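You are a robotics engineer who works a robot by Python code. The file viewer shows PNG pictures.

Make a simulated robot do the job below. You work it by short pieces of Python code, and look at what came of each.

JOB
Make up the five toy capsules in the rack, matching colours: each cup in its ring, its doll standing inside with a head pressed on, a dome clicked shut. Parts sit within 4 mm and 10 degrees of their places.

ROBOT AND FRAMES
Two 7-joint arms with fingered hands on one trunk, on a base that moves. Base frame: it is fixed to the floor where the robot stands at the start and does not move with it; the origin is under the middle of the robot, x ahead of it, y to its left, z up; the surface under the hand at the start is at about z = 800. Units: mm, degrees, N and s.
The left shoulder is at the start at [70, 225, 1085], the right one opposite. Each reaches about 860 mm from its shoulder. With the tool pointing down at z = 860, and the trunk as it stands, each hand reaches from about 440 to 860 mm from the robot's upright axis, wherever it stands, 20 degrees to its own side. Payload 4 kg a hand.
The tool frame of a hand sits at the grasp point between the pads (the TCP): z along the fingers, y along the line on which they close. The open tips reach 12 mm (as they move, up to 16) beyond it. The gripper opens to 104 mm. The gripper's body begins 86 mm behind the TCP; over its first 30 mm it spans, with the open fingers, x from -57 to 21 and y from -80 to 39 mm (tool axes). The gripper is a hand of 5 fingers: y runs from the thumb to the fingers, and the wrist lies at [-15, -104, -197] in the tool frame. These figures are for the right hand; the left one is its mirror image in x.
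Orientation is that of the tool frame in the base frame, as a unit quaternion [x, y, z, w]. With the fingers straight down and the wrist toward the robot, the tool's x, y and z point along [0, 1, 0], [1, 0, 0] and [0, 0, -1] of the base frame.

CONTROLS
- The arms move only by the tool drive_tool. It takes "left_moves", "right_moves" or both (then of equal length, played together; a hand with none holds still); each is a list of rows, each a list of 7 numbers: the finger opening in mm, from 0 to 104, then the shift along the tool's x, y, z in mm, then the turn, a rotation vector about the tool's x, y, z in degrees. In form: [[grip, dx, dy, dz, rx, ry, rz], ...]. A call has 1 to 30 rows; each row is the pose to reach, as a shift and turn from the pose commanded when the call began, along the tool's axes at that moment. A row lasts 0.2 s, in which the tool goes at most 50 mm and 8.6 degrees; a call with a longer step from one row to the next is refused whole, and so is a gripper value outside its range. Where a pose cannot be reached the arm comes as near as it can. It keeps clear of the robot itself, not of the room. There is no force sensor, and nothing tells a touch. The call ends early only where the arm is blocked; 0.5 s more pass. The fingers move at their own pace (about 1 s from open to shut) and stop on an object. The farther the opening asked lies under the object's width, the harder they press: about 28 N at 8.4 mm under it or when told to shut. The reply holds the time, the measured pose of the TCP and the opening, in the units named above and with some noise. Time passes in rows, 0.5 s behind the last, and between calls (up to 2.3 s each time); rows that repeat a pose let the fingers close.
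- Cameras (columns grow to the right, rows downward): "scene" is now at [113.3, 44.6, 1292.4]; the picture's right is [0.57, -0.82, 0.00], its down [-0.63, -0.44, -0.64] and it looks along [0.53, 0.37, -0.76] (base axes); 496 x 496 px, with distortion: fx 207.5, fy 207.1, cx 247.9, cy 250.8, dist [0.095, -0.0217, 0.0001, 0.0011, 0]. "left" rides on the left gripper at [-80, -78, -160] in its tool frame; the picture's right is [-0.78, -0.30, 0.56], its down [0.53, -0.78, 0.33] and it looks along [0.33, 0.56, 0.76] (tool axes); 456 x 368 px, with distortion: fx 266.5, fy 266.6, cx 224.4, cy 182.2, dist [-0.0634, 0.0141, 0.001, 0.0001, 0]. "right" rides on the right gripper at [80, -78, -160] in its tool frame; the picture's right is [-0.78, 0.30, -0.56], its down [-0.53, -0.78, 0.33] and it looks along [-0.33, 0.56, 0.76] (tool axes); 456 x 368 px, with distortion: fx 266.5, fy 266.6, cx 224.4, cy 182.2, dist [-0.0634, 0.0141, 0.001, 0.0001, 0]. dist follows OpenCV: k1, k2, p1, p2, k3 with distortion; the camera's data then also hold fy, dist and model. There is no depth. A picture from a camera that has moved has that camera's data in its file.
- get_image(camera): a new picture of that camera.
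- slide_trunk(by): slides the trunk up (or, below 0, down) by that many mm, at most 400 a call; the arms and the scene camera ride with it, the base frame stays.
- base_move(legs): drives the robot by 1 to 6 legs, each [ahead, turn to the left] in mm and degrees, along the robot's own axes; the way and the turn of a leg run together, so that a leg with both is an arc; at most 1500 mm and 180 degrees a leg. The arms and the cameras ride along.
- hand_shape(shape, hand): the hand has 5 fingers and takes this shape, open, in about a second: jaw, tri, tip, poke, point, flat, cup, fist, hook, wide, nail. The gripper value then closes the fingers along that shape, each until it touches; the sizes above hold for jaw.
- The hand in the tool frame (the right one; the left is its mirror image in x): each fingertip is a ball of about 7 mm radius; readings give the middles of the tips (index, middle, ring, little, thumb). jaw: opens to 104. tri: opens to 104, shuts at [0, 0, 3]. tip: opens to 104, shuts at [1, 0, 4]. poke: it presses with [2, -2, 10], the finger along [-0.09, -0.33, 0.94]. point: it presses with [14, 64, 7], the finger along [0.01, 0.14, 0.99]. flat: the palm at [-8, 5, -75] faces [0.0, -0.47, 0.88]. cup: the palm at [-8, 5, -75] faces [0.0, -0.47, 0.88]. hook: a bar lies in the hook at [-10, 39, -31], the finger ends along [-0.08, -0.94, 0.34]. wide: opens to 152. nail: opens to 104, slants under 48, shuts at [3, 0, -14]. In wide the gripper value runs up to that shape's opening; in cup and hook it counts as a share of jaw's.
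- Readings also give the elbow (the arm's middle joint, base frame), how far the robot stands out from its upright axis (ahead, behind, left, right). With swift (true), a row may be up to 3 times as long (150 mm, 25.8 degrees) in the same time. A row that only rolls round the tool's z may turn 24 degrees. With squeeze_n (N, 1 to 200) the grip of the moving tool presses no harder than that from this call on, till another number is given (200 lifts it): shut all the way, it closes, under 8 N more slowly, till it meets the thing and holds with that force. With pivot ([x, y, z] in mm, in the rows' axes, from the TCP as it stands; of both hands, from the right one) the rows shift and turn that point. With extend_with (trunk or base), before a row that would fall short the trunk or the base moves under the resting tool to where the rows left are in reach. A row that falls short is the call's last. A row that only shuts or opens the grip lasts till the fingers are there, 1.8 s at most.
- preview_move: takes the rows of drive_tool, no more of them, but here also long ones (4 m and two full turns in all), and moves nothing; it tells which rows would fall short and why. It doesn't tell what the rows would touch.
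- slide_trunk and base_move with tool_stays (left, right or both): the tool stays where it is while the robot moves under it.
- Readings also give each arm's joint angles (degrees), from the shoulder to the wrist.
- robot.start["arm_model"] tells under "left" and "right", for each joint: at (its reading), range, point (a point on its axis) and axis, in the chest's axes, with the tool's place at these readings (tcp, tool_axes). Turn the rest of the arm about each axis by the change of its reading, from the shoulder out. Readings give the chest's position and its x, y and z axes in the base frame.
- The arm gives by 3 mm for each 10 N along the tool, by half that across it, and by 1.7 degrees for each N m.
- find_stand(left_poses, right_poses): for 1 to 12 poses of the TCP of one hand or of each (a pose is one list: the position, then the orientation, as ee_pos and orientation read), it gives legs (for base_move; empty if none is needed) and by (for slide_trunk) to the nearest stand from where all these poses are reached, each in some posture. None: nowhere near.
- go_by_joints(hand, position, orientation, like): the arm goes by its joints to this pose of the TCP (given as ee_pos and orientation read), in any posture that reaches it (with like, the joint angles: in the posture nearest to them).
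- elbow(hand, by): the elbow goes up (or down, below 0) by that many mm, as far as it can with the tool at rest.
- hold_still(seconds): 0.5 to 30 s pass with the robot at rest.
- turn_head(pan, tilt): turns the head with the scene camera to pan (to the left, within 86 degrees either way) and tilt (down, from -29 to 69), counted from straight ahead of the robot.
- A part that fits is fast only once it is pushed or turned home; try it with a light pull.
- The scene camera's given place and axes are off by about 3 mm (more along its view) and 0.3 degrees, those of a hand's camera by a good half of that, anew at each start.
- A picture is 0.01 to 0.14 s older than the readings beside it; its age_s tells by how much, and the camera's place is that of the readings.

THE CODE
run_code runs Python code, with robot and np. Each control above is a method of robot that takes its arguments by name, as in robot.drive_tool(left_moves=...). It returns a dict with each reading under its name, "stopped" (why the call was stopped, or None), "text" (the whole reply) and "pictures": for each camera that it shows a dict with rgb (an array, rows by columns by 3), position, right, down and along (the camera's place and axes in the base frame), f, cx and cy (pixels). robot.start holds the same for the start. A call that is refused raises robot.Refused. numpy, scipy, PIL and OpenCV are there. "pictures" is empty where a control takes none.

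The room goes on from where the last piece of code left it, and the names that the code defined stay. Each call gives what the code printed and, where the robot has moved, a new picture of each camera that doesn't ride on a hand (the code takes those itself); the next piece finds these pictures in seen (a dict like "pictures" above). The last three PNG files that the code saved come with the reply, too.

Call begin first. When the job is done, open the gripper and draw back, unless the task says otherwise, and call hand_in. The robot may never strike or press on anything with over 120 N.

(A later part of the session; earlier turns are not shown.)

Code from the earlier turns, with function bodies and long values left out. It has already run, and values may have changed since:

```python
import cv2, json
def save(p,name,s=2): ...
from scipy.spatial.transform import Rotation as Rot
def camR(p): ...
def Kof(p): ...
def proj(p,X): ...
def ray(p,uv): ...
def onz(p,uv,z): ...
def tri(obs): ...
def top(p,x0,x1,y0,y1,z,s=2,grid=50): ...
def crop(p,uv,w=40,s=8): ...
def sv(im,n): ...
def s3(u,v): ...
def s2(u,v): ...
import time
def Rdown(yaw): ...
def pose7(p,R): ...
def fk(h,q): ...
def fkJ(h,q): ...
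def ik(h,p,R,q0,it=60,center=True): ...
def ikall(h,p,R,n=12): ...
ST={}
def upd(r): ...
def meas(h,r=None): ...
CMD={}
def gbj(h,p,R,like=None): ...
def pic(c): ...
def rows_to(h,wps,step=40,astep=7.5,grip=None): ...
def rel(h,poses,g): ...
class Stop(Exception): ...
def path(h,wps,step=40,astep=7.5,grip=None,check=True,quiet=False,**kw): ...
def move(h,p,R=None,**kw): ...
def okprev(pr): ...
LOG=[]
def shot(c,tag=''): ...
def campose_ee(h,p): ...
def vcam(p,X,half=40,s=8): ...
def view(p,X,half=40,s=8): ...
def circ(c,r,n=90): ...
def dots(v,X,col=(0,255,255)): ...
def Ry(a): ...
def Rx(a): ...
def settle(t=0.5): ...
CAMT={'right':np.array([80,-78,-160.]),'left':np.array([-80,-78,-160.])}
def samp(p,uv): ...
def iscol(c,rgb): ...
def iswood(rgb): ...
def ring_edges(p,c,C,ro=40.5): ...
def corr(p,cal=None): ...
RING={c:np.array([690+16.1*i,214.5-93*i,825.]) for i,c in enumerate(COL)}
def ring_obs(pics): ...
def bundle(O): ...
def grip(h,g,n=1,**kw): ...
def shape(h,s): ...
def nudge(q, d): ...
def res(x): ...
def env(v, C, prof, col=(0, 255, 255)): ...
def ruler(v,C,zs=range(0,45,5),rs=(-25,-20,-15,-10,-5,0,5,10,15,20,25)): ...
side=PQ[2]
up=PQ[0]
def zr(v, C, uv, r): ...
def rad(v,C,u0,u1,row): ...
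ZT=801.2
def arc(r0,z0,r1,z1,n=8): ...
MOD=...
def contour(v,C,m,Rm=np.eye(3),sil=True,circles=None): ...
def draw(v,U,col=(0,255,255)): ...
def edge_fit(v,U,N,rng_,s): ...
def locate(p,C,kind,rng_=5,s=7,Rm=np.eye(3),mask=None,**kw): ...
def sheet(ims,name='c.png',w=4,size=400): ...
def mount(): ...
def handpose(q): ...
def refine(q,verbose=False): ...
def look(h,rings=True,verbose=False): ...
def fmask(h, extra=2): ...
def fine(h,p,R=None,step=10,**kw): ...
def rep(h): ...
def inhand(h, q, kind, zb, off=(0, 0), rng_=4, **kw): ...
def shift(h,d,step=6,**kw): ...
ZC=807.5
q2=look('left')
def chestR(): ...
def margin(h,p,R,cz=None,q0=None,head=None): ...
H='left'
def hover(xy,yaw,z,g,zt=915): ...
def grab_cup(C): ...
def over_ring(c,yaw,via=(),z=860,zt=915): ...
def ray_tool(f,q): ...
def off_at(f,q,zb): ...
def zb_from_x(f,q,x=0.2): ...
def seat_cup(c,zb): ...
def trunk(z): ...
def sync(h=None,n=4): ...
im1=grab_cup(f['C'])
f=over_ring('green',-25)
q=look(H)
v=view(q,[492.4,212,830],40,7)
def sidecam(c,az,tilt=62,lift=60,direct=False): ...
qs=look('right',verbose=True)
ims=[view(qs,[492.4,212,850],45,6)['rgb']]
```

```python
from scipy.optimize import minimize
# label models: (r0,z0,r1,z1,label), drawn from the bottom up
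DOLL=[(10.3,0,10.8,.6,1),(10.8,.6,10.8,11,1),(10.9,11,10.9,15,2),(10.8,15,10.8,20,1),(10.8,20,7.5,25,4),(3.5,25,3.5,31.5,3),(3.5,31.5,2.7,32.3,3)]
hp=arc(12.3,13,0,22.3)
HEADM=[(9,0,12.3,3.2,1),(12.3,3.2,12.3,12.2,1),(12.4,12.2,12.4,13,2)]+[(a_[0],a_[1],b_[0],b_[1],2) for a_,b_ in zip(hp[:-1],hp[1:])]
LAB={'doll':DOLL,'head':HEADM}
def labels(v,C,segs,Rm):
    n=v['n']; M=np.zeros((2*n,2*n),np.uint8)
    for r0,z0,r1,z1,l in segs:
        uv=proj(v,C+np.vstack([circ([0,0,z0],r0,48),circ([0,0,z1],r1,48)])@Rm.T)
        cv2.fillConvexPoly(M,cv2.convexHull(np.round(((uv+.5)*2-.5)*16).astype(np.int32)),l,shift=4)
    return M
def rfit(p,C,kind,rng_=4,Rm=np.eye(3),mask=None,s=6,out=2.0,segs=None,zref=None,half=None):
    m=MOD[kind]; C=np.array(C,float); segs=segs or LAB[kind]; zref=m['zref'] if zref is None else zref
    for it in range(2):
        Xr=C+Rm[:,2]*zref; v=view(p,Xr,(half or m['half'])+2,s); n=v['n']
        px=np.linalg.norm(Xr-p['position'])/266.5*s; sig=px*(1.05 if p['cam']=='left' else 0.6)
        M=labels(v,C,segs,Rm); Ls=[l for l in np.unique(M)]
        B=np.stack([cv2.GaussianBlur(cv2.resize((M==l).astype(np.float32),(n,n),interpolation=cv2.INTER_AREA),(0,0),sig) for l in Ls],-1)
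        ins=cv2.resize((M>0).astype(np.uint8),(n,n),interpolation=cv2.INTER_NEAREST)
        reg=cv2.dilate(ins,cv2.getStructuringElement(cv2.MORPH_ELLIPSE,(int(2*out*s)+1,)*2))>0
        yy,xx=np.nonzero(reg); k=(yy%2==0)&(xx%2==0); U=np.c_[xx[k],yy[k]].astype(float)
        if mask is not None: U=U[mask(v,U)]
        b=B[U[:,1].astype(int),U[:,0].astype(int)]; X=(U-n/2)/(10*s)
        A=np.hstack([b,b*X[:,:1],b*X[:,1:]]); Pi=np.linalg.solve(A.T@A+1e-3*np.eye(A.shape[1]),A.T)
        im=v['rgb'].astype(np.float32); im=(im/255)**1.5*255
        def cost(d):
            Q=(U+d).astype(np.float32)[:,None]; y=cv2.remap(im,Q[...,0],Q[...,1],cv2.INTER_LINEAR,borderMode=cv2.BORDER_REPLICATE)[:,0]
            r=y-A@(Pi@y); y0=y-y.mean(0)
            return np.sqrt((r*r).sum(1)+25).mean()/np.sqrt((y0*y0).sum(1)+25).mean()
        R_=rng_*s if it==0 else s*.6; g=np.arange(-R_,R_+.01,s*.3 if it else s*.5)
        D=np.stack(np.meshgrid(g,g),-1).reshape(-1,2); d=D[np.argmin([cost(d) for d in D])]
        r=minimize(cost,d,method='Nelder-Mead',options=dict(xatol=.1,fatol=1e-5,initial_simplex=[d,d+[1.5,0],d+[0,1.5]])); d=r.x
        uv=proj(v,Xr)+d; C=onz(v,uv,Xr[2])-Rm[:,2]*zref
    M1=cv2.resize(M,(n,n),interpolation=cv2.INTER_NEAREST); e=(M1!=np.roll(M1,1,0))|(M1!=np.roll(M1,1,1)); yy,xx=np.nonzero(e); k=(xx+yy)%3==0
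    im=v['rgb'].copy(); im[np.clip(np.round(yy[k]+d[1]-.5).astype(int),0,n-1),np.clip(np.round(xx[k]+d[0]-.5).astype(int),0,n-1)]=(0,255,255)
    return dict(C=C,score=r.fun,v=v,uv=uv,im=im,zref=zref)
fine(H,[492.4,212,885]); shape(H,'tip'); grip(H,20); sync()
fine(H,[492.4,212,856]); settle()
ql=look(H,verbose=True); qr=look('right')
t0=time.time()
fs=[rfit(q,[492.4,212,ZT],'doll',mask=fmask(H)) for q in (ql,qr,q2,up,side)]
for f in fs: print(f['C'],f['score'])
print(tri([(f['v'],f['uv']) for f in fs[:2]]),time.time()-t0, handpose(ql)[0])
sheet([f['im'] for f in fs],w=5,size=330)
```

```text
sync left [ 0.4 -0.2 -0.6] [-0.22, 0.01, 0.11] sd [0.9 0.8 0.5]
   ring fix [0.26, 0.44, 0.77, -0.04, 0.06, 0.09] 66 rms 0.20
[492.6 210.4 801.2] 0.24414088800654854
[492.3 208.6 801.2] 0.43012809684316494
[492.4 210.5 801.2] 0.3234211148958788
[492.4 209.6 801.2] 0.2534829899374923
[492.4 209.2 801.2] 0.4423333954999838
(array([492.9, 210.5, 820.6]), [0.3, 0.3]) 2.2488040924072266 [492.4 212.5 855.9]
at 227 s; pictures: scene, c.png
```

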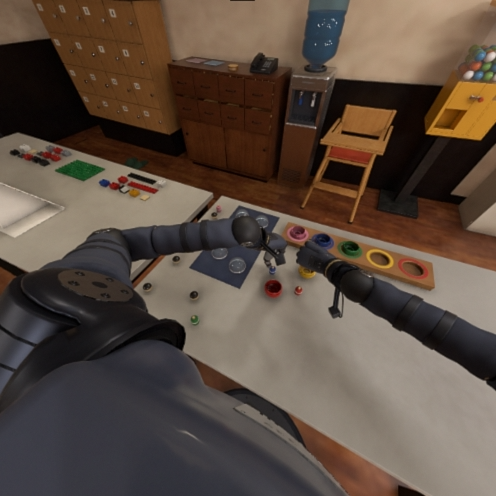

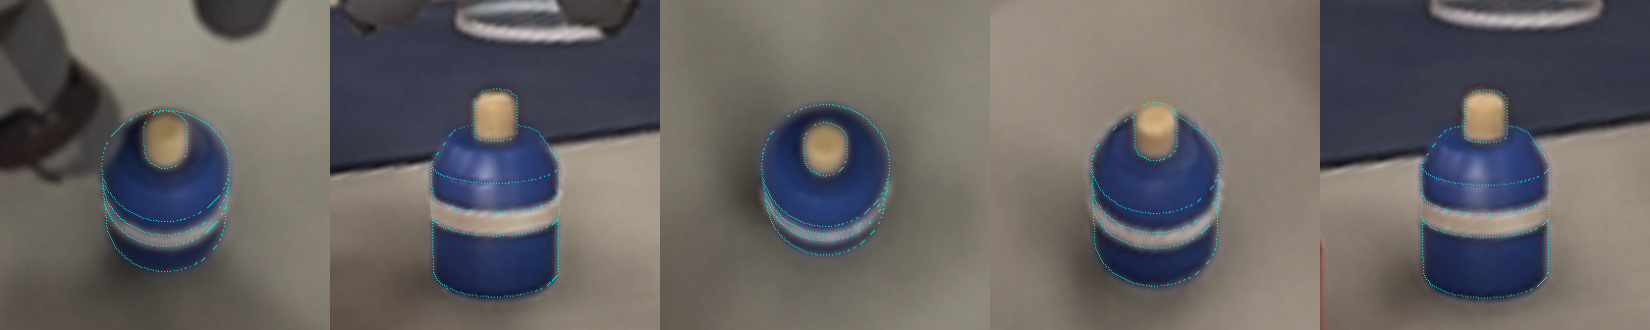

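```python
D=np.array([492.6,210.4,ZT])
def both(X,half=28,s=10):
    ql=look(H); qr=look('right'); return ql,qr,[view(ql,X,half,s)['rgb'],view(qr,X,half,s)['rgb']]
grip(H,16)
fine(H,[D[0],D[1],845],step=5); fine(H,[D[0],D[1],837.5],step=3); settle(); rep(H)
ql,qr,ims=both(D+[0,0,28])
f=rfit(ql,D,'doll',mask=fmask(H)); ph,Rh=handpose(ql); print(ph,f['C'],Rh.T@(f['C']-ph))
sheet(ims,size=600)
```

```text
left at [492.5 210.5 837.1] err [-0.1  0.1 -0.4] w 13.2 tips [[-1.0, 14.8, 4.7], [9.6, -3.9, -47.4], [0.0, -15.7, 2.7]]
[492.9 210.9 838.1] [492.9 210.6 801.2] [-0.2  0.  36.9]
at 230 s; pictures: scene, c.png
```

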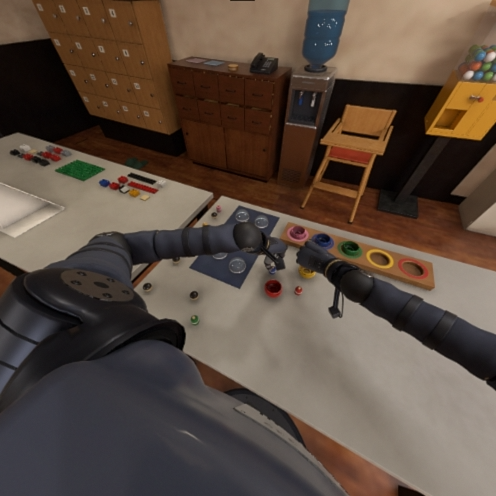

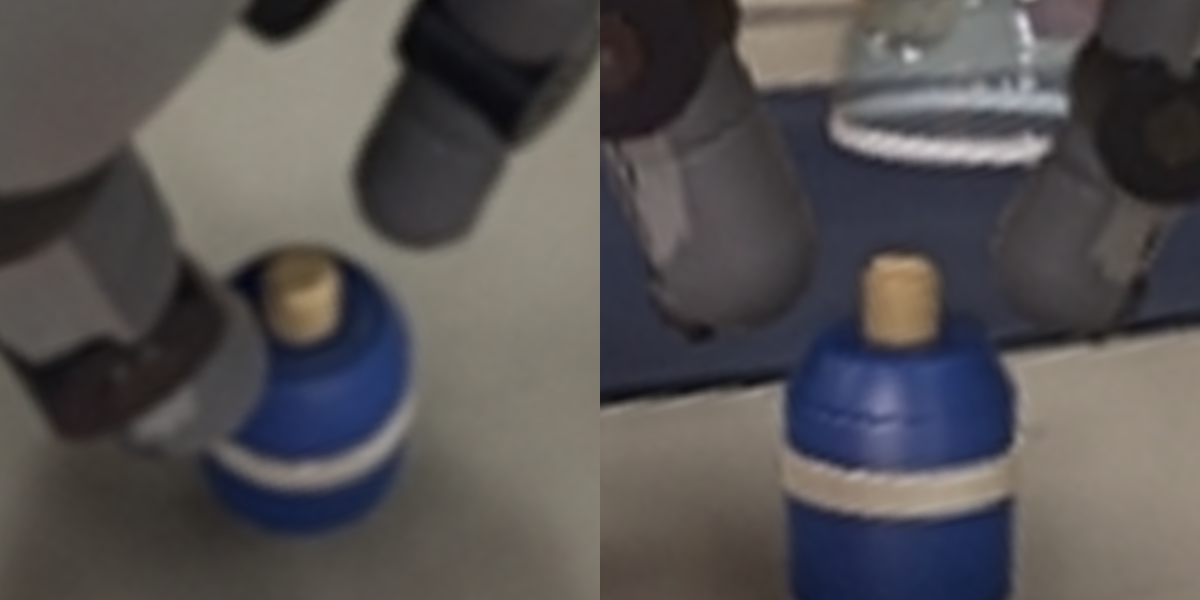

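```python
fine(H,[D[0],D[1],836.2],step=3)
grip(H,0,squeeze_n=3); settle(1.0); rep(H)
ql,qr,ims=both(D+[0,0,25])
shift(H,[0,0,4],step=2); settle(1.0); rep(H)
ql,qr,ims2=both(D+[0,0,25])
sheet(ims+ims2,w=2,size=560)
```

```text
left at [493.3 210.8 837.2] err [0.7 0.4 1. ] w 2.4 tips [[-0.7, 8.2, 3.3], [8.0, -4.2, -53.0], [-0.3, -10.3, 2.6]]
left at [492.4 211.5 841.2] err [-0.2  1.1  1. ] w 2.4 tips [[-0.7, 8.2, 3.3], [8.0, -4.2, -53.0], [-0.3, -10.3, 2.6]]
at 234 s; pictures: scene, c.png
```

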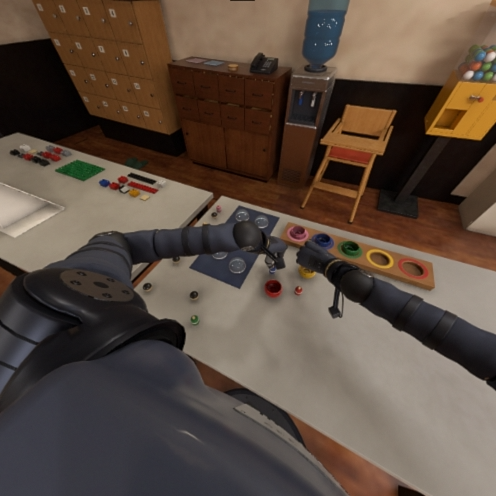

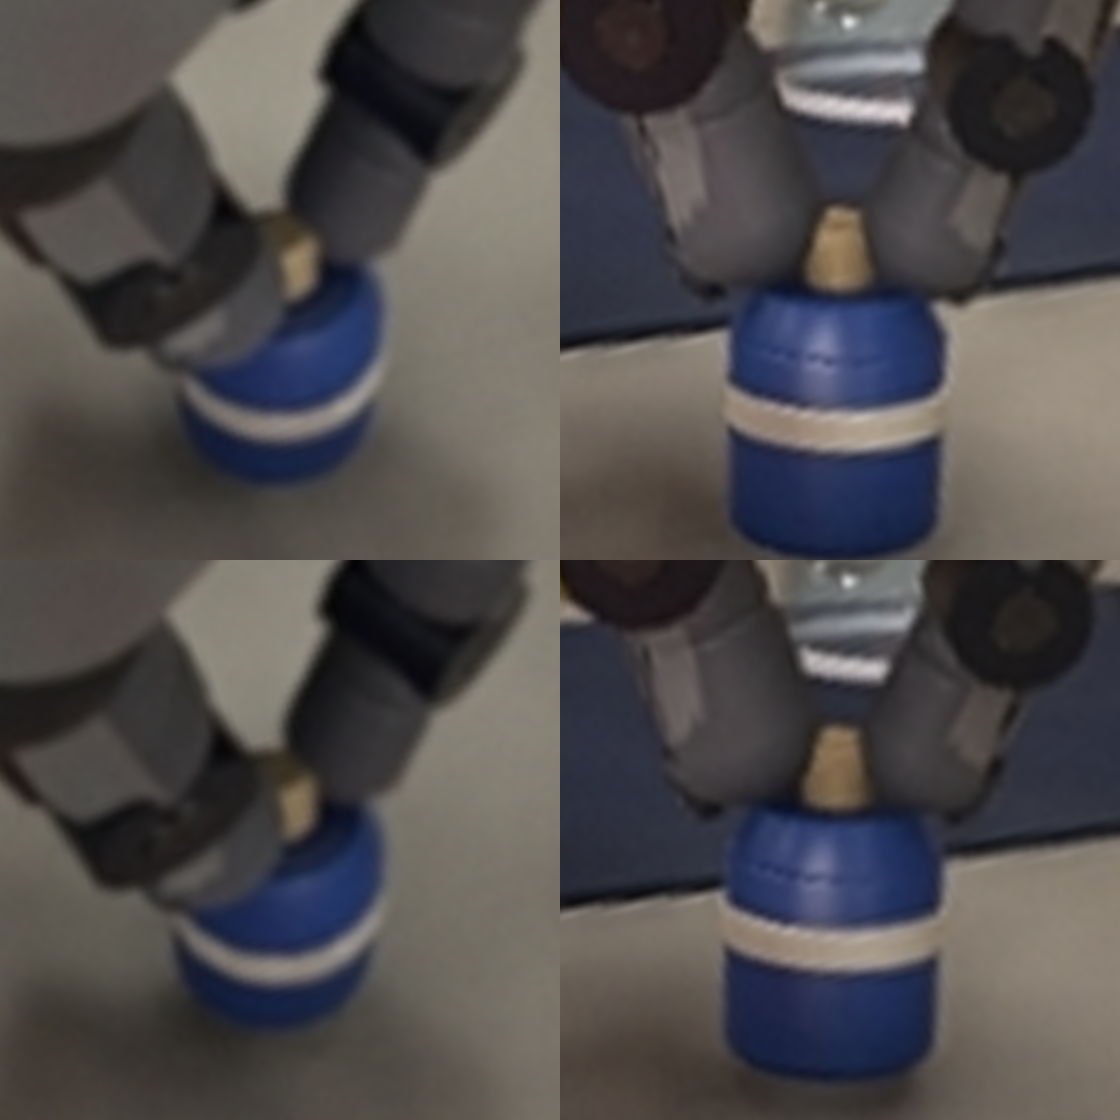

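```python
def Rt(t): return Rot.from_rotvec(np.radians([t[0],t[1],0])).as_matrix()
def pose_fit(qs,C,kind,masks=None,t0=(0,0),s=5,out=2.0,segs=None,zref=None,half=None,tilt=True,zprior=None):
    m=MOD[kind]; segs=segs or LAB[kind]; zref=m['zref'] if zref is None else zref
    x=np.r_[np.array(C,float)+Rt(t0)[:,2]*zref,t0]; masks=masks or [None]*len(qs)
    def unpack(x): Rm=Rt(x[3:]); return x[:3]-Rm[:,2]*zref,Rm
    for outer in range(3):
        W=[]
        for p,mk in zip(qs,masks):
            v=view(p,x[:3],(half or m['half'])+2,s); n=v['n']; sig=np.linalg.norm(x[:3]-p['position'])/266.5*s*(1.05 if p['cam']=='left' else 0.6)
            M=labels(v,*unpack(x)[:1],segs,unpack(x)[1]); ins=cv2.resize((M>0).astype(np.uint8),(n,n),interpolation=cv2.INTER_NEAREST)
            reg=cv2.dilate(ins,cv2.getStructuringElement(cv2.MORPH_ELLIPSE,(int(2*out*s)+1,)*2))>0
            yy,xx=np.nonzero(reg); k=(yy%2==0)&(xx%2==0); U=np.c_[xx[k],yy[k]].astype(float)
            if mk is not None: U=U[mk(v,U)]
            Ui=U.astype(int); y=((v['rgb'].astype(np.float32)/255)**1.5*255)[Ui[:,1],Ui[:,0]]
            W.append((v,n,sig,Ui,(U-n/2)/(10*s),y,list(np.unique(M))))
        def res(x):
            C,Rm=unpack(x); o=[]
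            for v,n,sig,Ui,X,y,Ls in W:
                M=labels(v,C,segs,Rm)
                b=np.stack([cv2.GaussianBlur(cv2.resize((M==l).astype(np.float32),(n,n),interpolation=cv2.INTER_AREA),(0,0),sig)[Ui[:,1],Ui[:,0]] for l in Ls],-1).astype(float)
                A=np.hstack([b,b*X[:,:1],b*X[:,1:]]); r=y-A@np.linalg.solve(A.T@A+1e-3*np.eye(A.shape[1]),A.T@y)
                o.append((r/((r*r).sum(1,keepdims=True)+36)**.25).ravel())
            o.append((x[3:]-t0)*(0.5 if tilt else 300))
            if zprior is not None: o.append([(C[2]-zprior)*200])
            return np.concatenate(o)
        for it in range(3):
            r0=res(x); st=np.array([.3,.3,.3,1.2,1.2])
            J=np.stack([(res(x+st*e)-res(x-st*e))/(2*(st@e)) for e in np.eye(5)],1)
            dx=-np.linalg.solve(J.T@J+1e-3*np.eye(5),J.T@r0); dx/=max(1,np.abs(dx/[1,1,1,4,4]).max())
            cs=[(np.sum(res(x+a*dx)**2),a) for a in (0.5,1,2)]; c,a=min(cs)
            if c>r0@r0: break
            x=x+a*dx
    C,Rm=unpack(x); ims=[]
    for v,n,*_ in W:
        M1=cv2.resize(labels(v,C,segs,Rm),(n,n),interpolation=cv2.INTER_NEAREST); e=(M1!=np.roll(M1,1,0))|(M1!=np.roll(M1,1,1)); yy,xx=np.nonzero(e); k=(xx+yy)%3==0
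        im=v['rgb'].copy(); im[yy[k],xx[k]]=(0,255,255); ims.append(im)
    return dict(C=C,Rm=Rm,t=x[3:],ims=ims)
p0=CMD[H][0].copy()
def dpose(C):
    ql=look(H); qr=look('right'); g=pose_fit([ql,qr],C,'doll',[fmask(H,1)]*2); ph,Rh=handpose(ql)
    g['off']=Rh.T@(g['C']-ph); g['ax']=Rh.T@g['Rm'][:,2]
    print('doll',g['C'],'tilt',g['t'],'off',g['off'],'axis(tool) deg',np.degrees(g['ax'][:2]),'w',ST[H+'_width']); return g
t0=time.time(); g1=dpose(D+[0,0,4]); print(time.time()-t0)
path(H,[(p0+[0,15,0],None),(p0+[0,-10,0],None),(p0+[15,0,0],None),(p0+[-10,0,0],None),(p0,None)],step=15,quiet=True); settle(8)
g2=dpose(g1['C'])
sheet(g1['ims']+g2['ims'])
```

```text
doll [492.  211.3 805. ] tilt [1.1 2. ] off [-0.3 -1.2 35.9] axis(tool) deg [-0.4  2.3] w 2.4
3.614811897277832
doll [489.7 210.9 804.4] tilt [0.9 3.6] off [-0.7 -1.9 35.9] axis(tool) deg [0.1 3.7] w 3.9
at 244 s; pictures: scene, c.png
```

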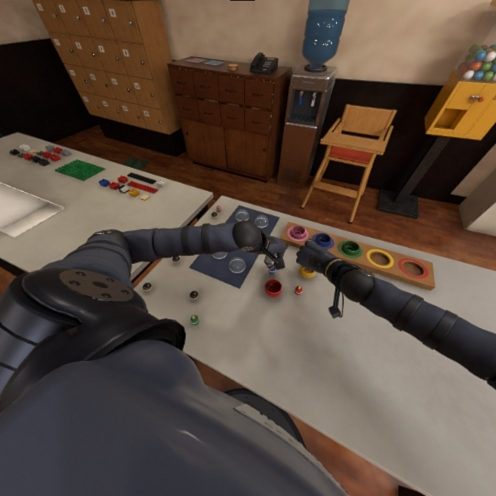

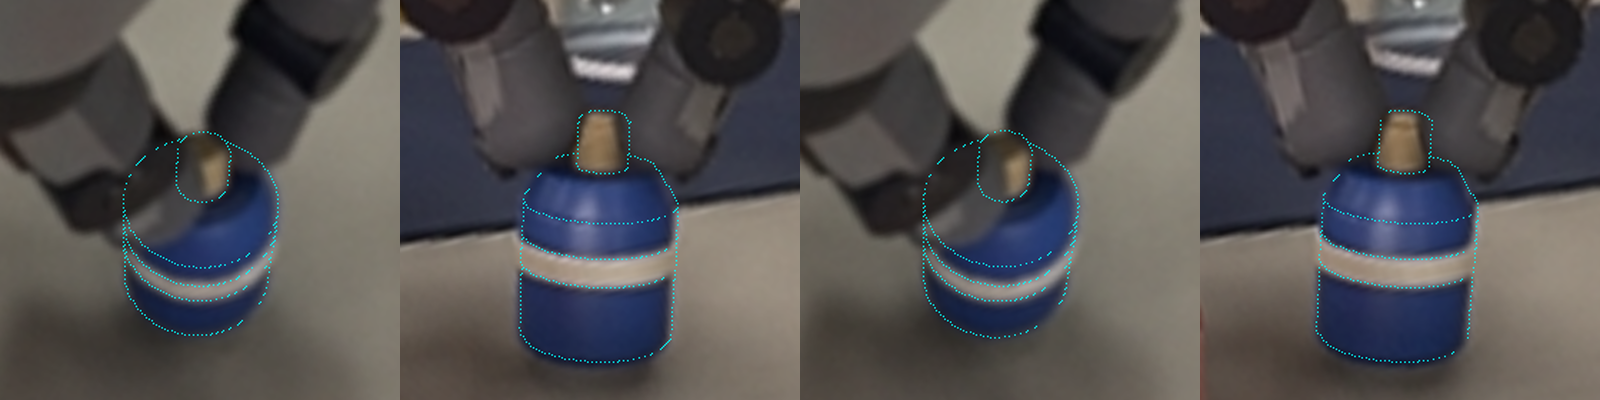

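```python
RP=Rx(-3.9)
fine(H,p0+[0,0,2],Rdown(-15)@RP); settle(6)
g3=dpose(g2['C']+[2,0,2])
def camfor(c,los=60,dist=217,z=900,**kw):
    a=np.radians(los); sidecam([RING[c][0]-dist*np.cos(a),RING[c][1]-dist*np.sin(a),z],los-23,**kw)
camfor('blue')
qr=look('right',verbose=True); f=locate(qr,np.r_[RING['blue'][:2],ZC],'cup',3); print(f['C'])
sheet(g3['ims']+[f['im']],size=500); save(qr,'a.png')
```

```text
doll [493.  210.5 806.4] tilt [-0.3 -1.1] off [-0.7 -1.4 36.3] axis(tool) deg [0.3 2.7] w 2.8
right tcp [773.5  20.5 896. ] [  78.   12. -107.   54.   33.    0.  -14.] elbow [387.1, -275.3, 1117.2]
   ring fix [-2.17, 0.61, -1.1, 0.05, 0.22, -0.06] 226 rms 0.28
[707.  122.6 807.5]
at 254 s; pictures: scene, c.png, a.png
```

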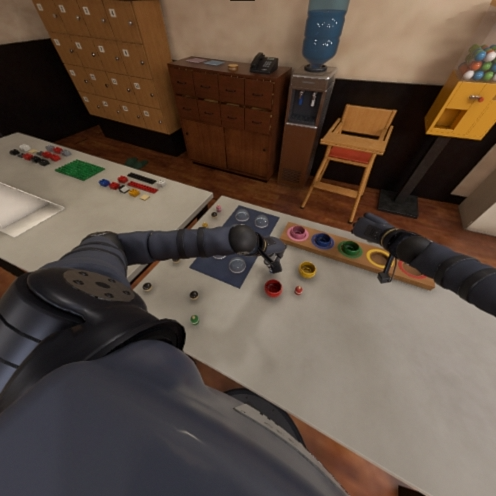

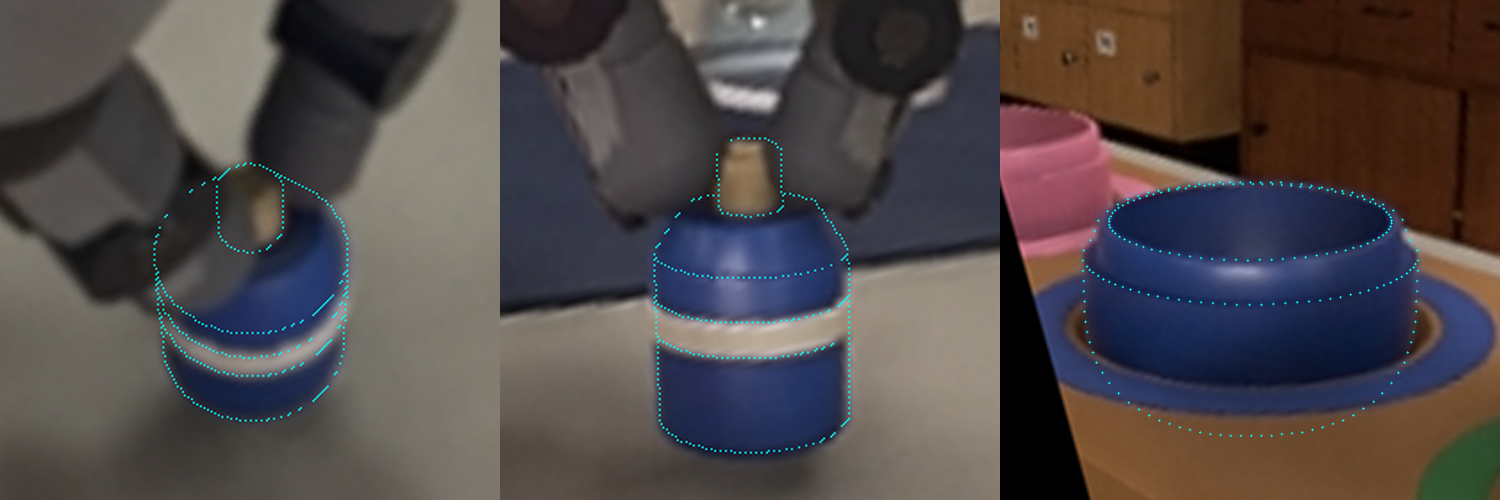

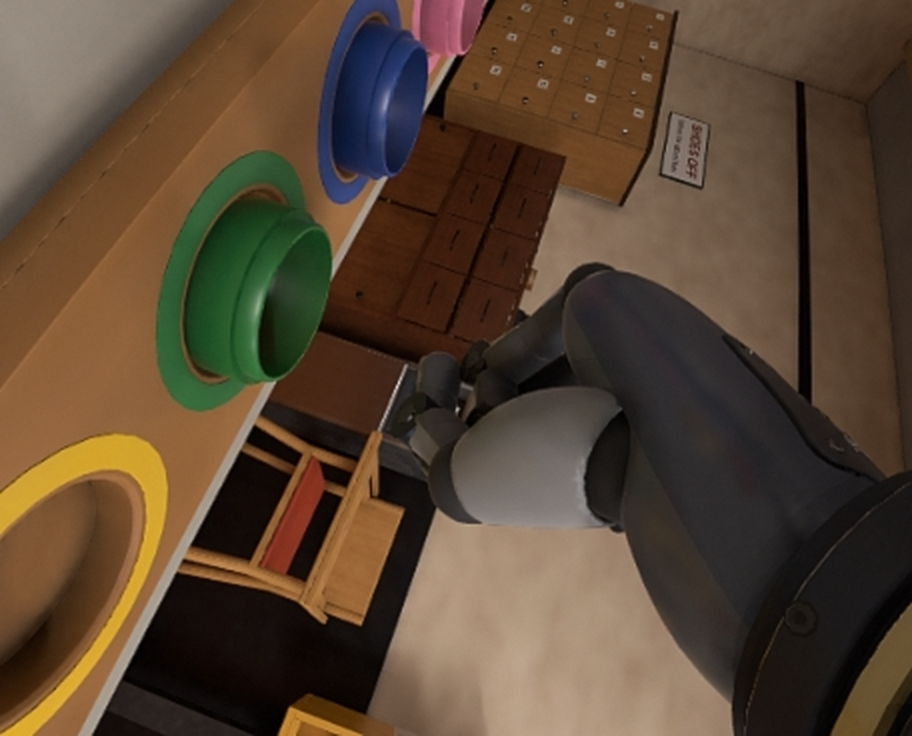

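```python
CUP={'pink':np.array([691.6,216.0,ZC]),'blue':np.array([707.0,122.6,ZC]),'green':np.array([723.9,28.5,ZC])}
RP=Rx(-3.0)
R=Rdown(-25)@RP; off=g3['off']
p=np.r_[CUP['blue'][:2],848]-R@off
path(H,[(CMD[H][0]+[0,0,12],None,6),(np.r_[CMD[H][0][:2],892],None,15),(np.r_[p[:2],892],R,20)],astep=3,quiet=True); fine(H,p); settle(1)
g=dpose(np.r_[CUP['blue'][:2],848]); print(g['C']-CUP['blue'])
sheet(g['ims']+[LOG[-1]['rgb']],size=500)
```

```text
doll [710.8 121.7 848.7] tilt [  0.1 -13.9] off [-1.5  2.9 35.1] axis(tool) deg [-5.6 -9.8] w 0.0
[ 3.8 -0.9 41.2]
at 260 s; pictures: scene, c.png
```

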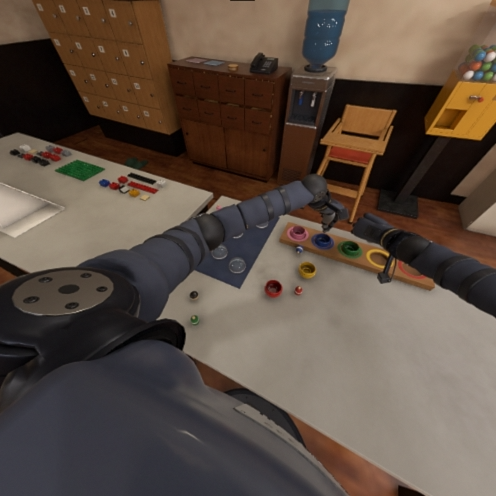

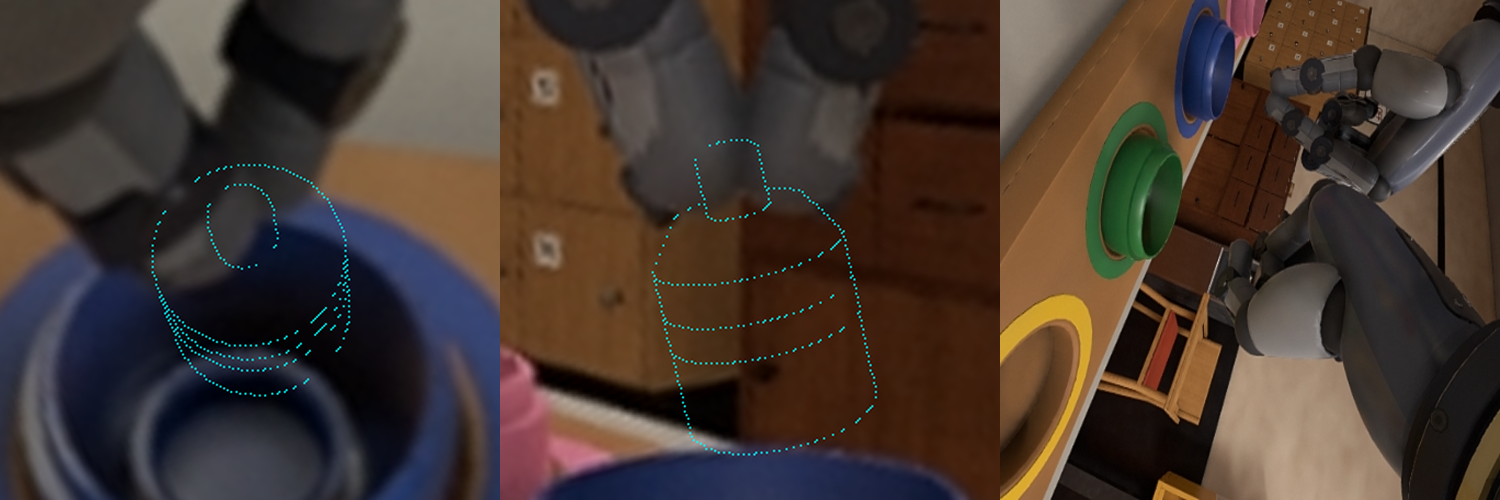

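```python
sc=pic('scene'); X=onz(sc,(299,250),812); print(X)
grip(H,20)
move(H,[X[0],X[1],900],Rdown(-25)); settle()
ql=look(H)
sheet([view(ql,X,45,7)['rgb'],view(sc,X,45,7)['rgb'],ql['rgb']],size=550)
```

```text
[629.4 177.  812. ]
left at [628.2 175.7 898.8] err [-1.2 -1.3 -1.2] rot [ 0.3 -0.5  0.3] w 21.1 q [ 53  38 -51  91  51 -67  16] chest z 1191.4
at 262 s; pictures: scene, c.png
```

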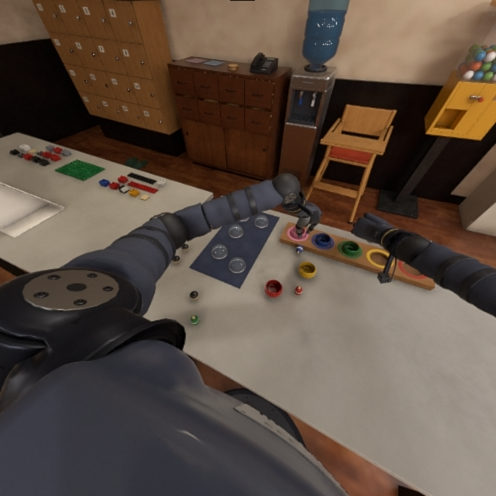

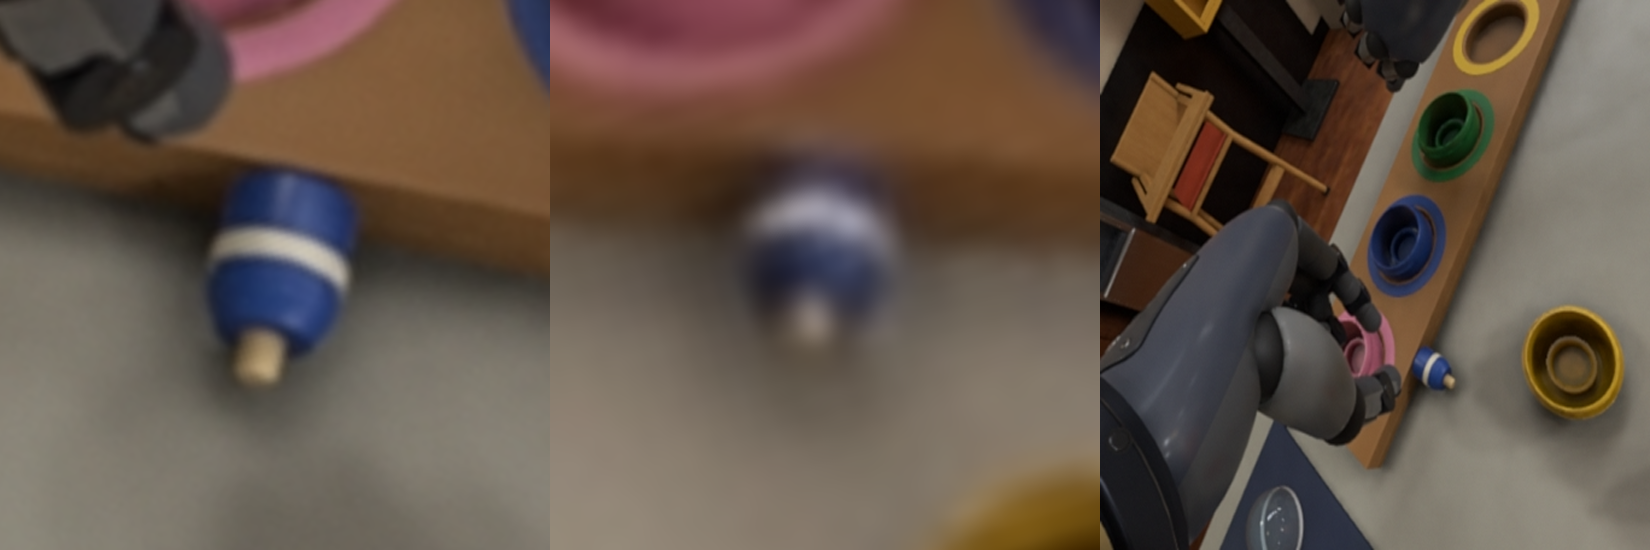

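```python
path('right',[(CMD['right'][0]+[0,0,60],None),([600,-200,980],Rdown(70)@Ry(-50))],quiet=True)
fine(H,[640,175,880],Rdown(-25)); settle(); ql2=look(H)
fine(H,[660,215,890],Rdown(-60),step=20); settle(); ql3=look(H)
f0=rfit(ql,[641,176,812],'doll',6,Rm=Rt((15.5,-88.6)),zref=15); print(f0['C'])
g=pose_fit([ql,ql2,ql3],f0['C'],'doll',[None,None,fmask(H,1)],t0=(15.5,-88.6),zref=15,zprior=812.0)
print(g['C'],g['Rm'][:,2]*100,np.degrees(np.arctan2(*g['Rm'][1::-1,2])))
sheet(g['ims'],size=500)
```

```text
[642.4 179.  812. ]
[642.8 180.4 812. ] [-97.5 -22.   -2.1] -167.28084855971895
at 268 s; pictures: scene, c.png
```

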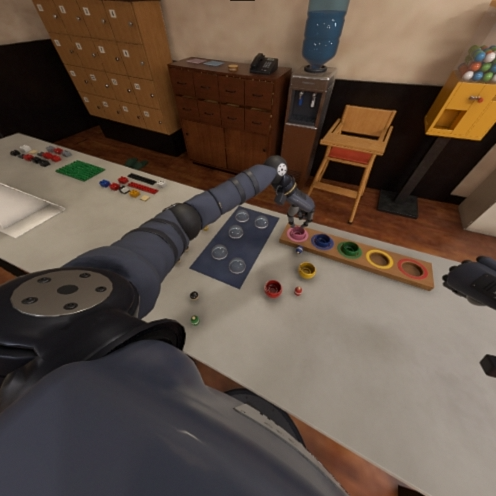

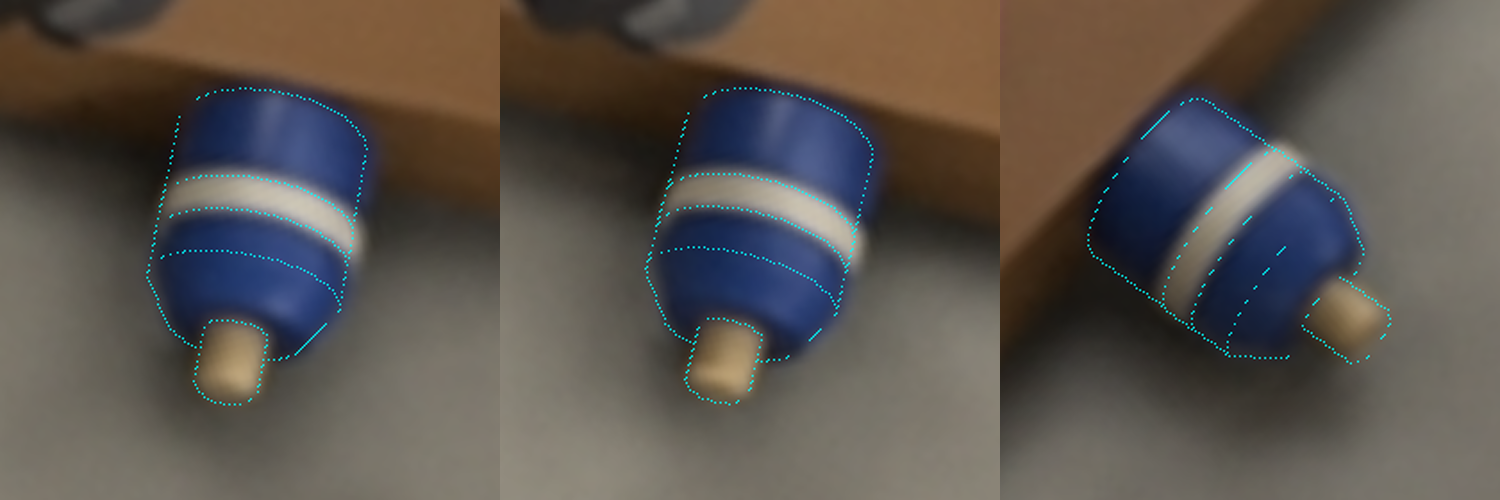

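```python
ax=np.array([np.cos(np.radians(-168)),np.sin(np.radians(-168)),0]); B0=np.array([642.8,180.2,812.0]); GP=B0+13*ax
Rp=Rdown(-78)@Ry(45); PIN=np.array([-0.3,0,3.3]); pp=GP-Rp@PIN
Rf=Rdown(10)@Ry(-45); GF=np.array([540,-60,ZT+13]); pf=GF-Rf@PIN
print(pp,margin(H,pp,Rp)[:2],margin(H,pf,Rf)[:2])
print('doll axis after',Rf@Rp.T@ax)
poses,g_=rows_to(H,[(pp+[-20,0,80],Rp),(pp,Rp),(pp+[-10,0,60],Rp),(pf+[0,0,60],Rf),(pf,Rf)],step=150,astep=25)
print(robot.preview_move(left_moves=rel(H,poses,g_))['text'])
path(H,[(pp+[-20,0,95],Rp)],grip=36,astep=6); fine(H,pp+[-8,0,35],step=15); sync(); rep(H)
ql=look(H,verbose=True); f=rfit(ql,B0,'doll',4,Rm=g['Rm'],zref=15,mask=fmask(H,1)); print(f['C'])
sheet([f['im'],ql['rgb']],size=600)
```

```text
[628.  177.1 814.5] (np.float64(51.23128036565632), array([ 36.6,  42.2, -54. ,  92.8,  46.2, -31.3, -50.5])) (np.float64(37.352523679454364), array([ 21. ,  14.4, -45.8,  98.4,   9.3, -48.8,  78. ]))
doll axis after [-0.  0.  1.]
every row is in reach
left fingertips at the last pose, as now bent (base frame): [[556.0, -57.0, 812.0], [529.0, -20.0, 843.0], [523.0, -2.0, 837.0], [520.0, 10.0, 833.0], [523.0, -62.0, 813.0]]
left at [607.9 177.3 908.9] err [-0.1  0.2 -0.6] rot [ 0.4 -0.1  0.1] w 36.9 q [ 42  48 -51 107  47 -43 -43] chest z 1192.8
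sync left [ 1.2  0.7 -0.7] [0.25, 0.09, 0.08] sd [0.5 0.9 0.4]
left at [618.6 177.1 849.6] err [-1.4  0.   0.1] w 36.9 tips [[0.2, 24.9, 4.3], [8.3, -4.0, -47.2], [-0.1, -25.9, 3.1]]
   ring fix [-1.2, 2.1, 0.72, -0.33, 0.17, -0.3] 142 rms 0.34
[640.7 180.8 812. ]
at 274 s; pictures: scene, c.png
```

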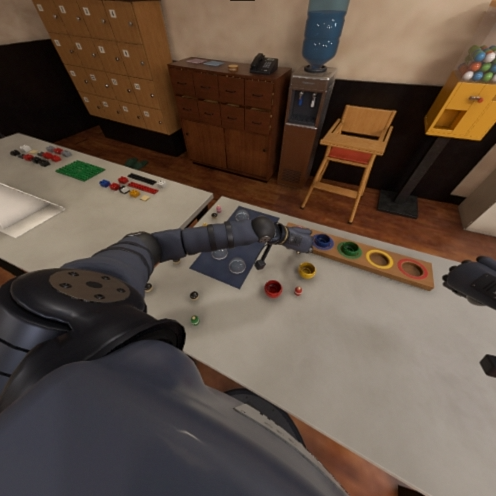

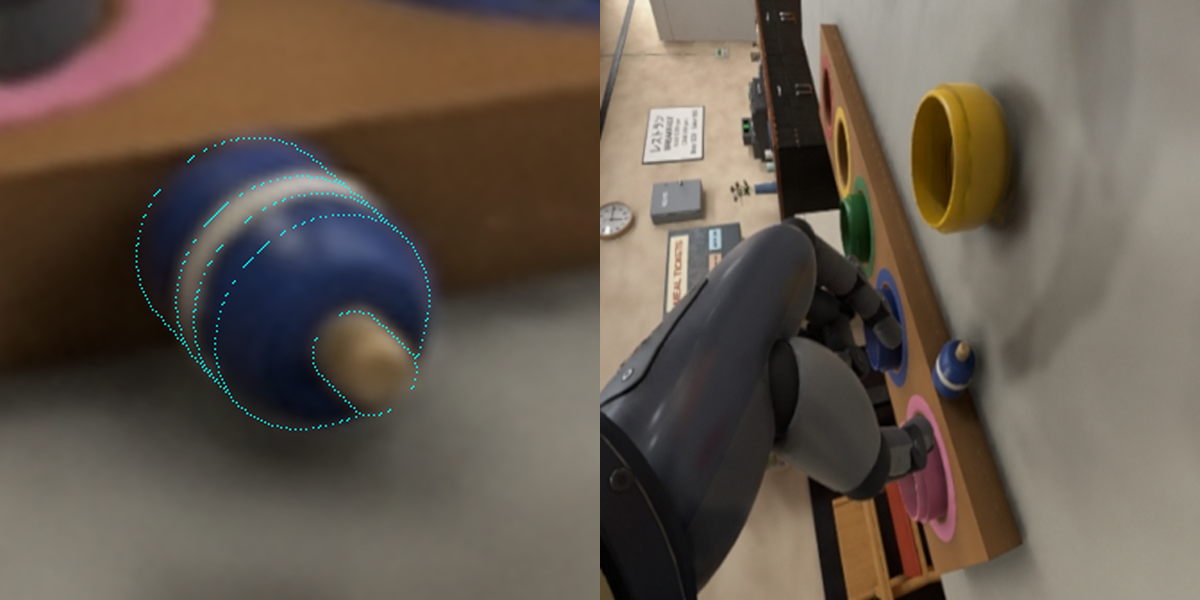

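```python
g=pose_fit([ql,ql2,ql3],B0,'doll',[fmask(H,1),None,None],t0=(15.3,-88.7),zref=15,zprior=812.0)
print(g['C'],g['Rm'][:,2]*100,np.degrees(np.arctan2(*g['Rm'][1::-1,2])))
az=-170.0; ax=np.array([np.cos(np.radians(az)),np.sin(np.radians(az)),0]); GP=g['C']+13*g['Rm'][:,2]; GP[2]=812
Rp=Rdown(az+90)@Ry(45); pp=GP-Rp@PIN; print(GP,pp)
fine(H,pp+[-4,0,14],Rp,step=8); fine(H,pp+[0,0,0.3],step=4); settle(); rep(H)
ql=look(H,verbose=True); ph,Rh=handpose(ql); print('pinch centre',ph+Rh@PIN)
f=rfit(ql,GP-13*ax,'doll',3,Rm=Rt((15.6,-88.6)),zref=13,mask=fmask(H,1)); print(f['C']+13*ax)
sheet(g['ims'][:1]+[f['im'],view(ql,GP,40,7)['rgb']],size=540)
```

```text
[643.3 180.4 811.9] [-97.1 -22.9  -6.3] -166.75503424064027
[630.6 177.5 812. ] [628.6 177.1 814.5]
left at [627.6 177.7 815.6] err [-1.   0.6  0.8] w 36.9 tips [[0.2, 24.9, 4.3], [8.3, -4.0, -47.2], [-0.1, -25.9, 3.1]]
   ring fix [0.13, 0.26, -1.48, 0.02, 0.12, 0.04] 40 rms 0.39
pinch centre [630.6 178.6 811.5]
[623.8 179.2 812. ]
at 277 s; pictures: scene, c.png
```

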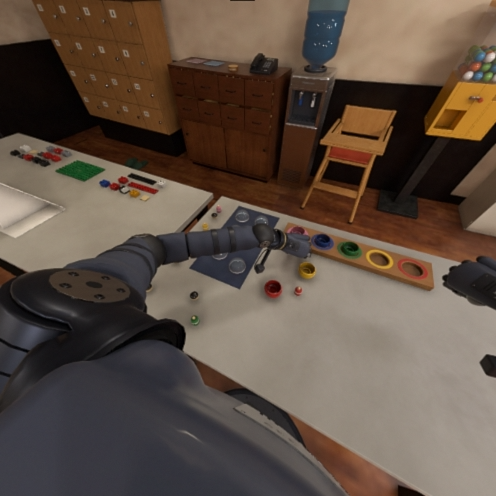

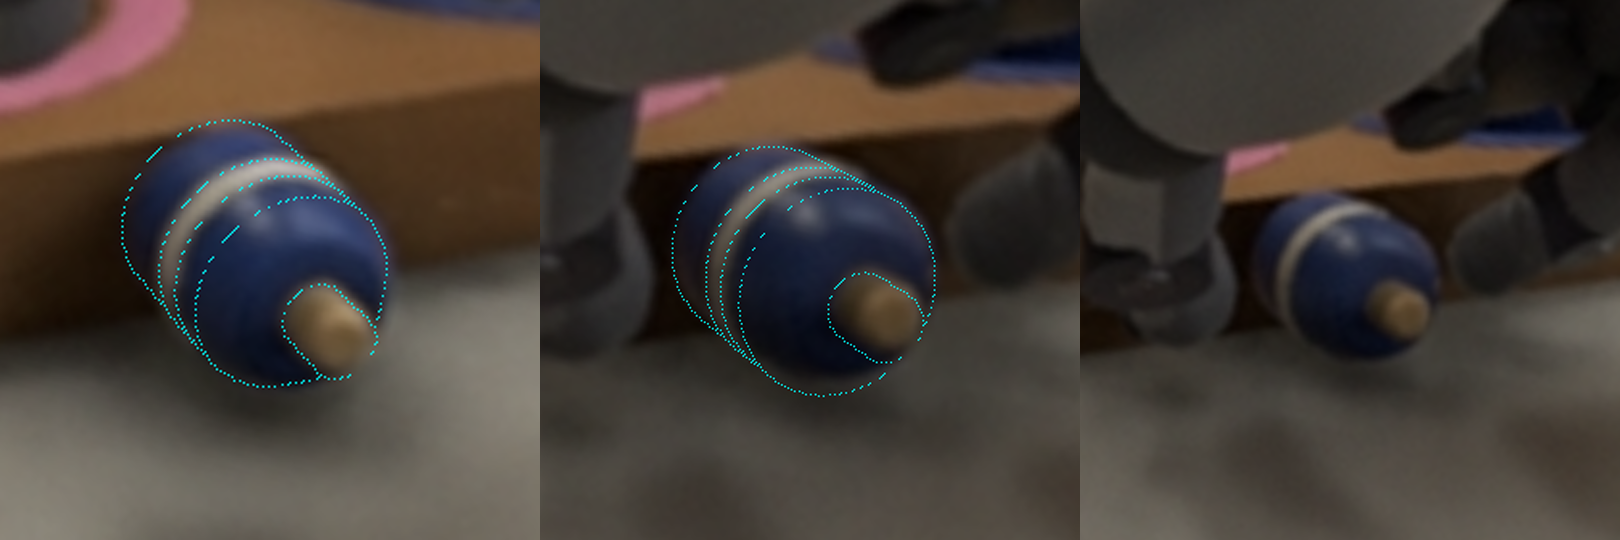

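```python
def hview(half=30,s=8,c=(0,0,8)):
    q=corr(shot(H)); ph,Rh=handpose(q); return view(q,ph+Rh@np.array(c,float),half,s)['rgb']
fine(H,pp+[0,0,-0.3]); grip(H,8,squeeze_n=5); settle(); rep(H); ims=[hview()]
fine(H,pp+[-4,-0.7,4],step=3); settle(); rep(H); ims.append(hview())
settle(6); rep(H); ims.append(hview())
fine(H,pp+[-8,-1.4,4],step=3); settle(6); rep(H); ims.append(hview())
sheet(ims)
```

```text
left at [626.5 176.3 815.1] err [-2.1 -0.8  0.9] w 18.2 tips [[0.0, 15.6, 3.7], [8.5, -3.7, -56.0], [-0.6, -17.8, 3.0]]
left at [623.7 176.  819.8] err [-0.9 -0.4  1.3] w 18.3 tips [[0.0, 15.6, 3.7], [8.2, -2.1, -57.4], [-0.6, -17.8, 3.0]]
left at [623.8 176.  819.9] err [-0.8 -0.4  1.4] w 16.6 tips [[-1.4, 17.7, 3.8], [8.2, -2.1, -57.4], [-0.6, -16.5, 3.3]]
left at [619.4 175.3 819.6] err [-1.2 -0.4  1.1] w 16.6 tips [[-1.4, 17.7, 3.8], [8.2, -2.1, -57.4], [-0.6, -16.5, 3.3]]
at 293 s; pictures: scene, c.png
```

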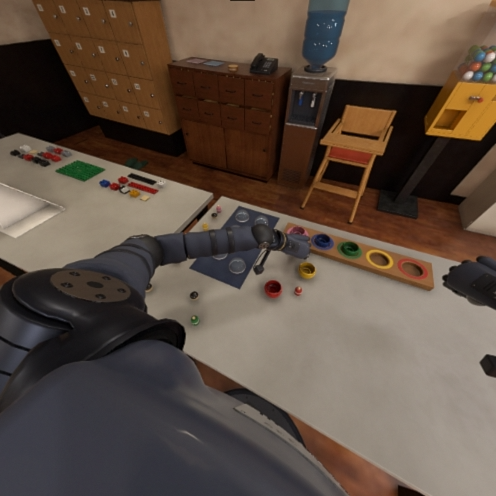

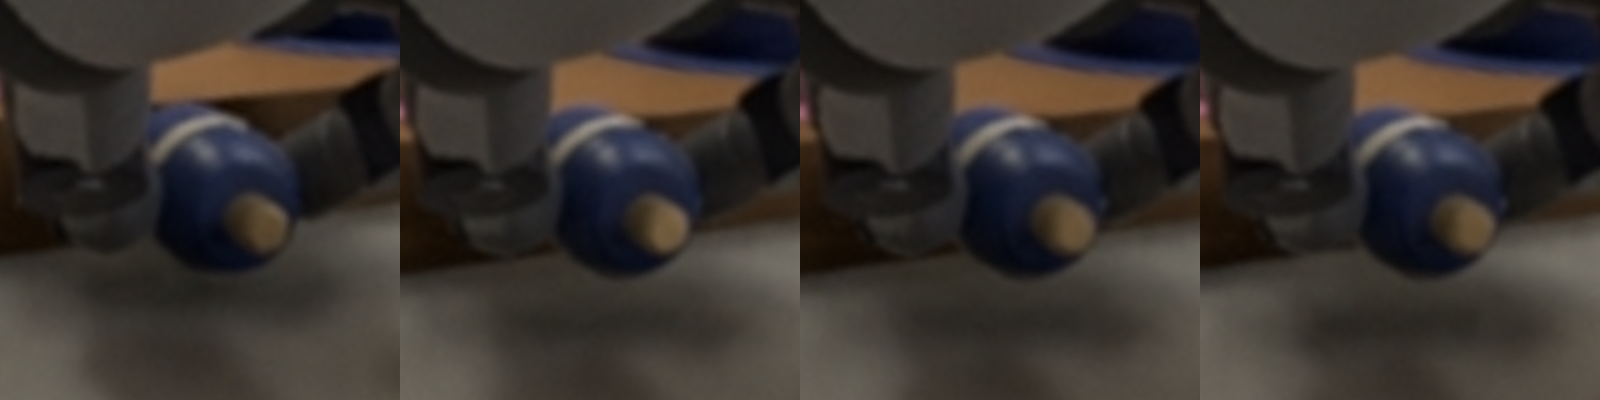

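```python
def smooth(h,p,R=None,vmax=20,amax=5,**kw):
    p0,R0=CMD[h]; p=np.array(p,float); R=R0 if R is None else R; rv=Rot.from_matrix(R0.T@R).as_rotvec()
    n=int(np.ceil(1.57*max(np.linalg.norm(p-p0)/vmax,np.degrees(np.linalg.norm(rv))/amax,2)))
    s=(1-np.cos(np.pi*np.arange(1,n+1)/n))/2
    return path(h,[(p0+(p-p0)*k,R0@Rot.from_rotvec(rv*k).as_matrix()) for k in s],step=49,astep=8.5,quiet=True,**kw)
smooth(H,pp+[-15,-3,55],vmax=12); print(ST['left_width'])
Rm_=Rdown(-45)@Ry(15)
smooth(H,[560,-40,865],Rm_,vmax=22); print(ST['left_width'])
smooth(H,pf+[0,0,22],Rf,amax=6); settle(); rep(H); print(ST['left_joint angles'])
if ST['left_width']<12: raise Stop('lost')
ql=look(H); qr=look('right')
sheet([view(q,GF+[0,0,22],40,7)['rgb'] for q in (ql,qr)]+[qr['rgb']],size=540)
```

```text
16.6
16.6
left at [538.6 -57.7 838.2] err [-1.  -0.2 -0.1] w 16.6 tips [[-1.4, 17.7, 3.8], [8.2, -2.1, -57.4], [-0.6, -16.5, 3.3]]
[19.2, 11.5, -40.9, 101.8, 10.2, -53.9, 72.5]
at 303 s; pictures: scene, c.png
```

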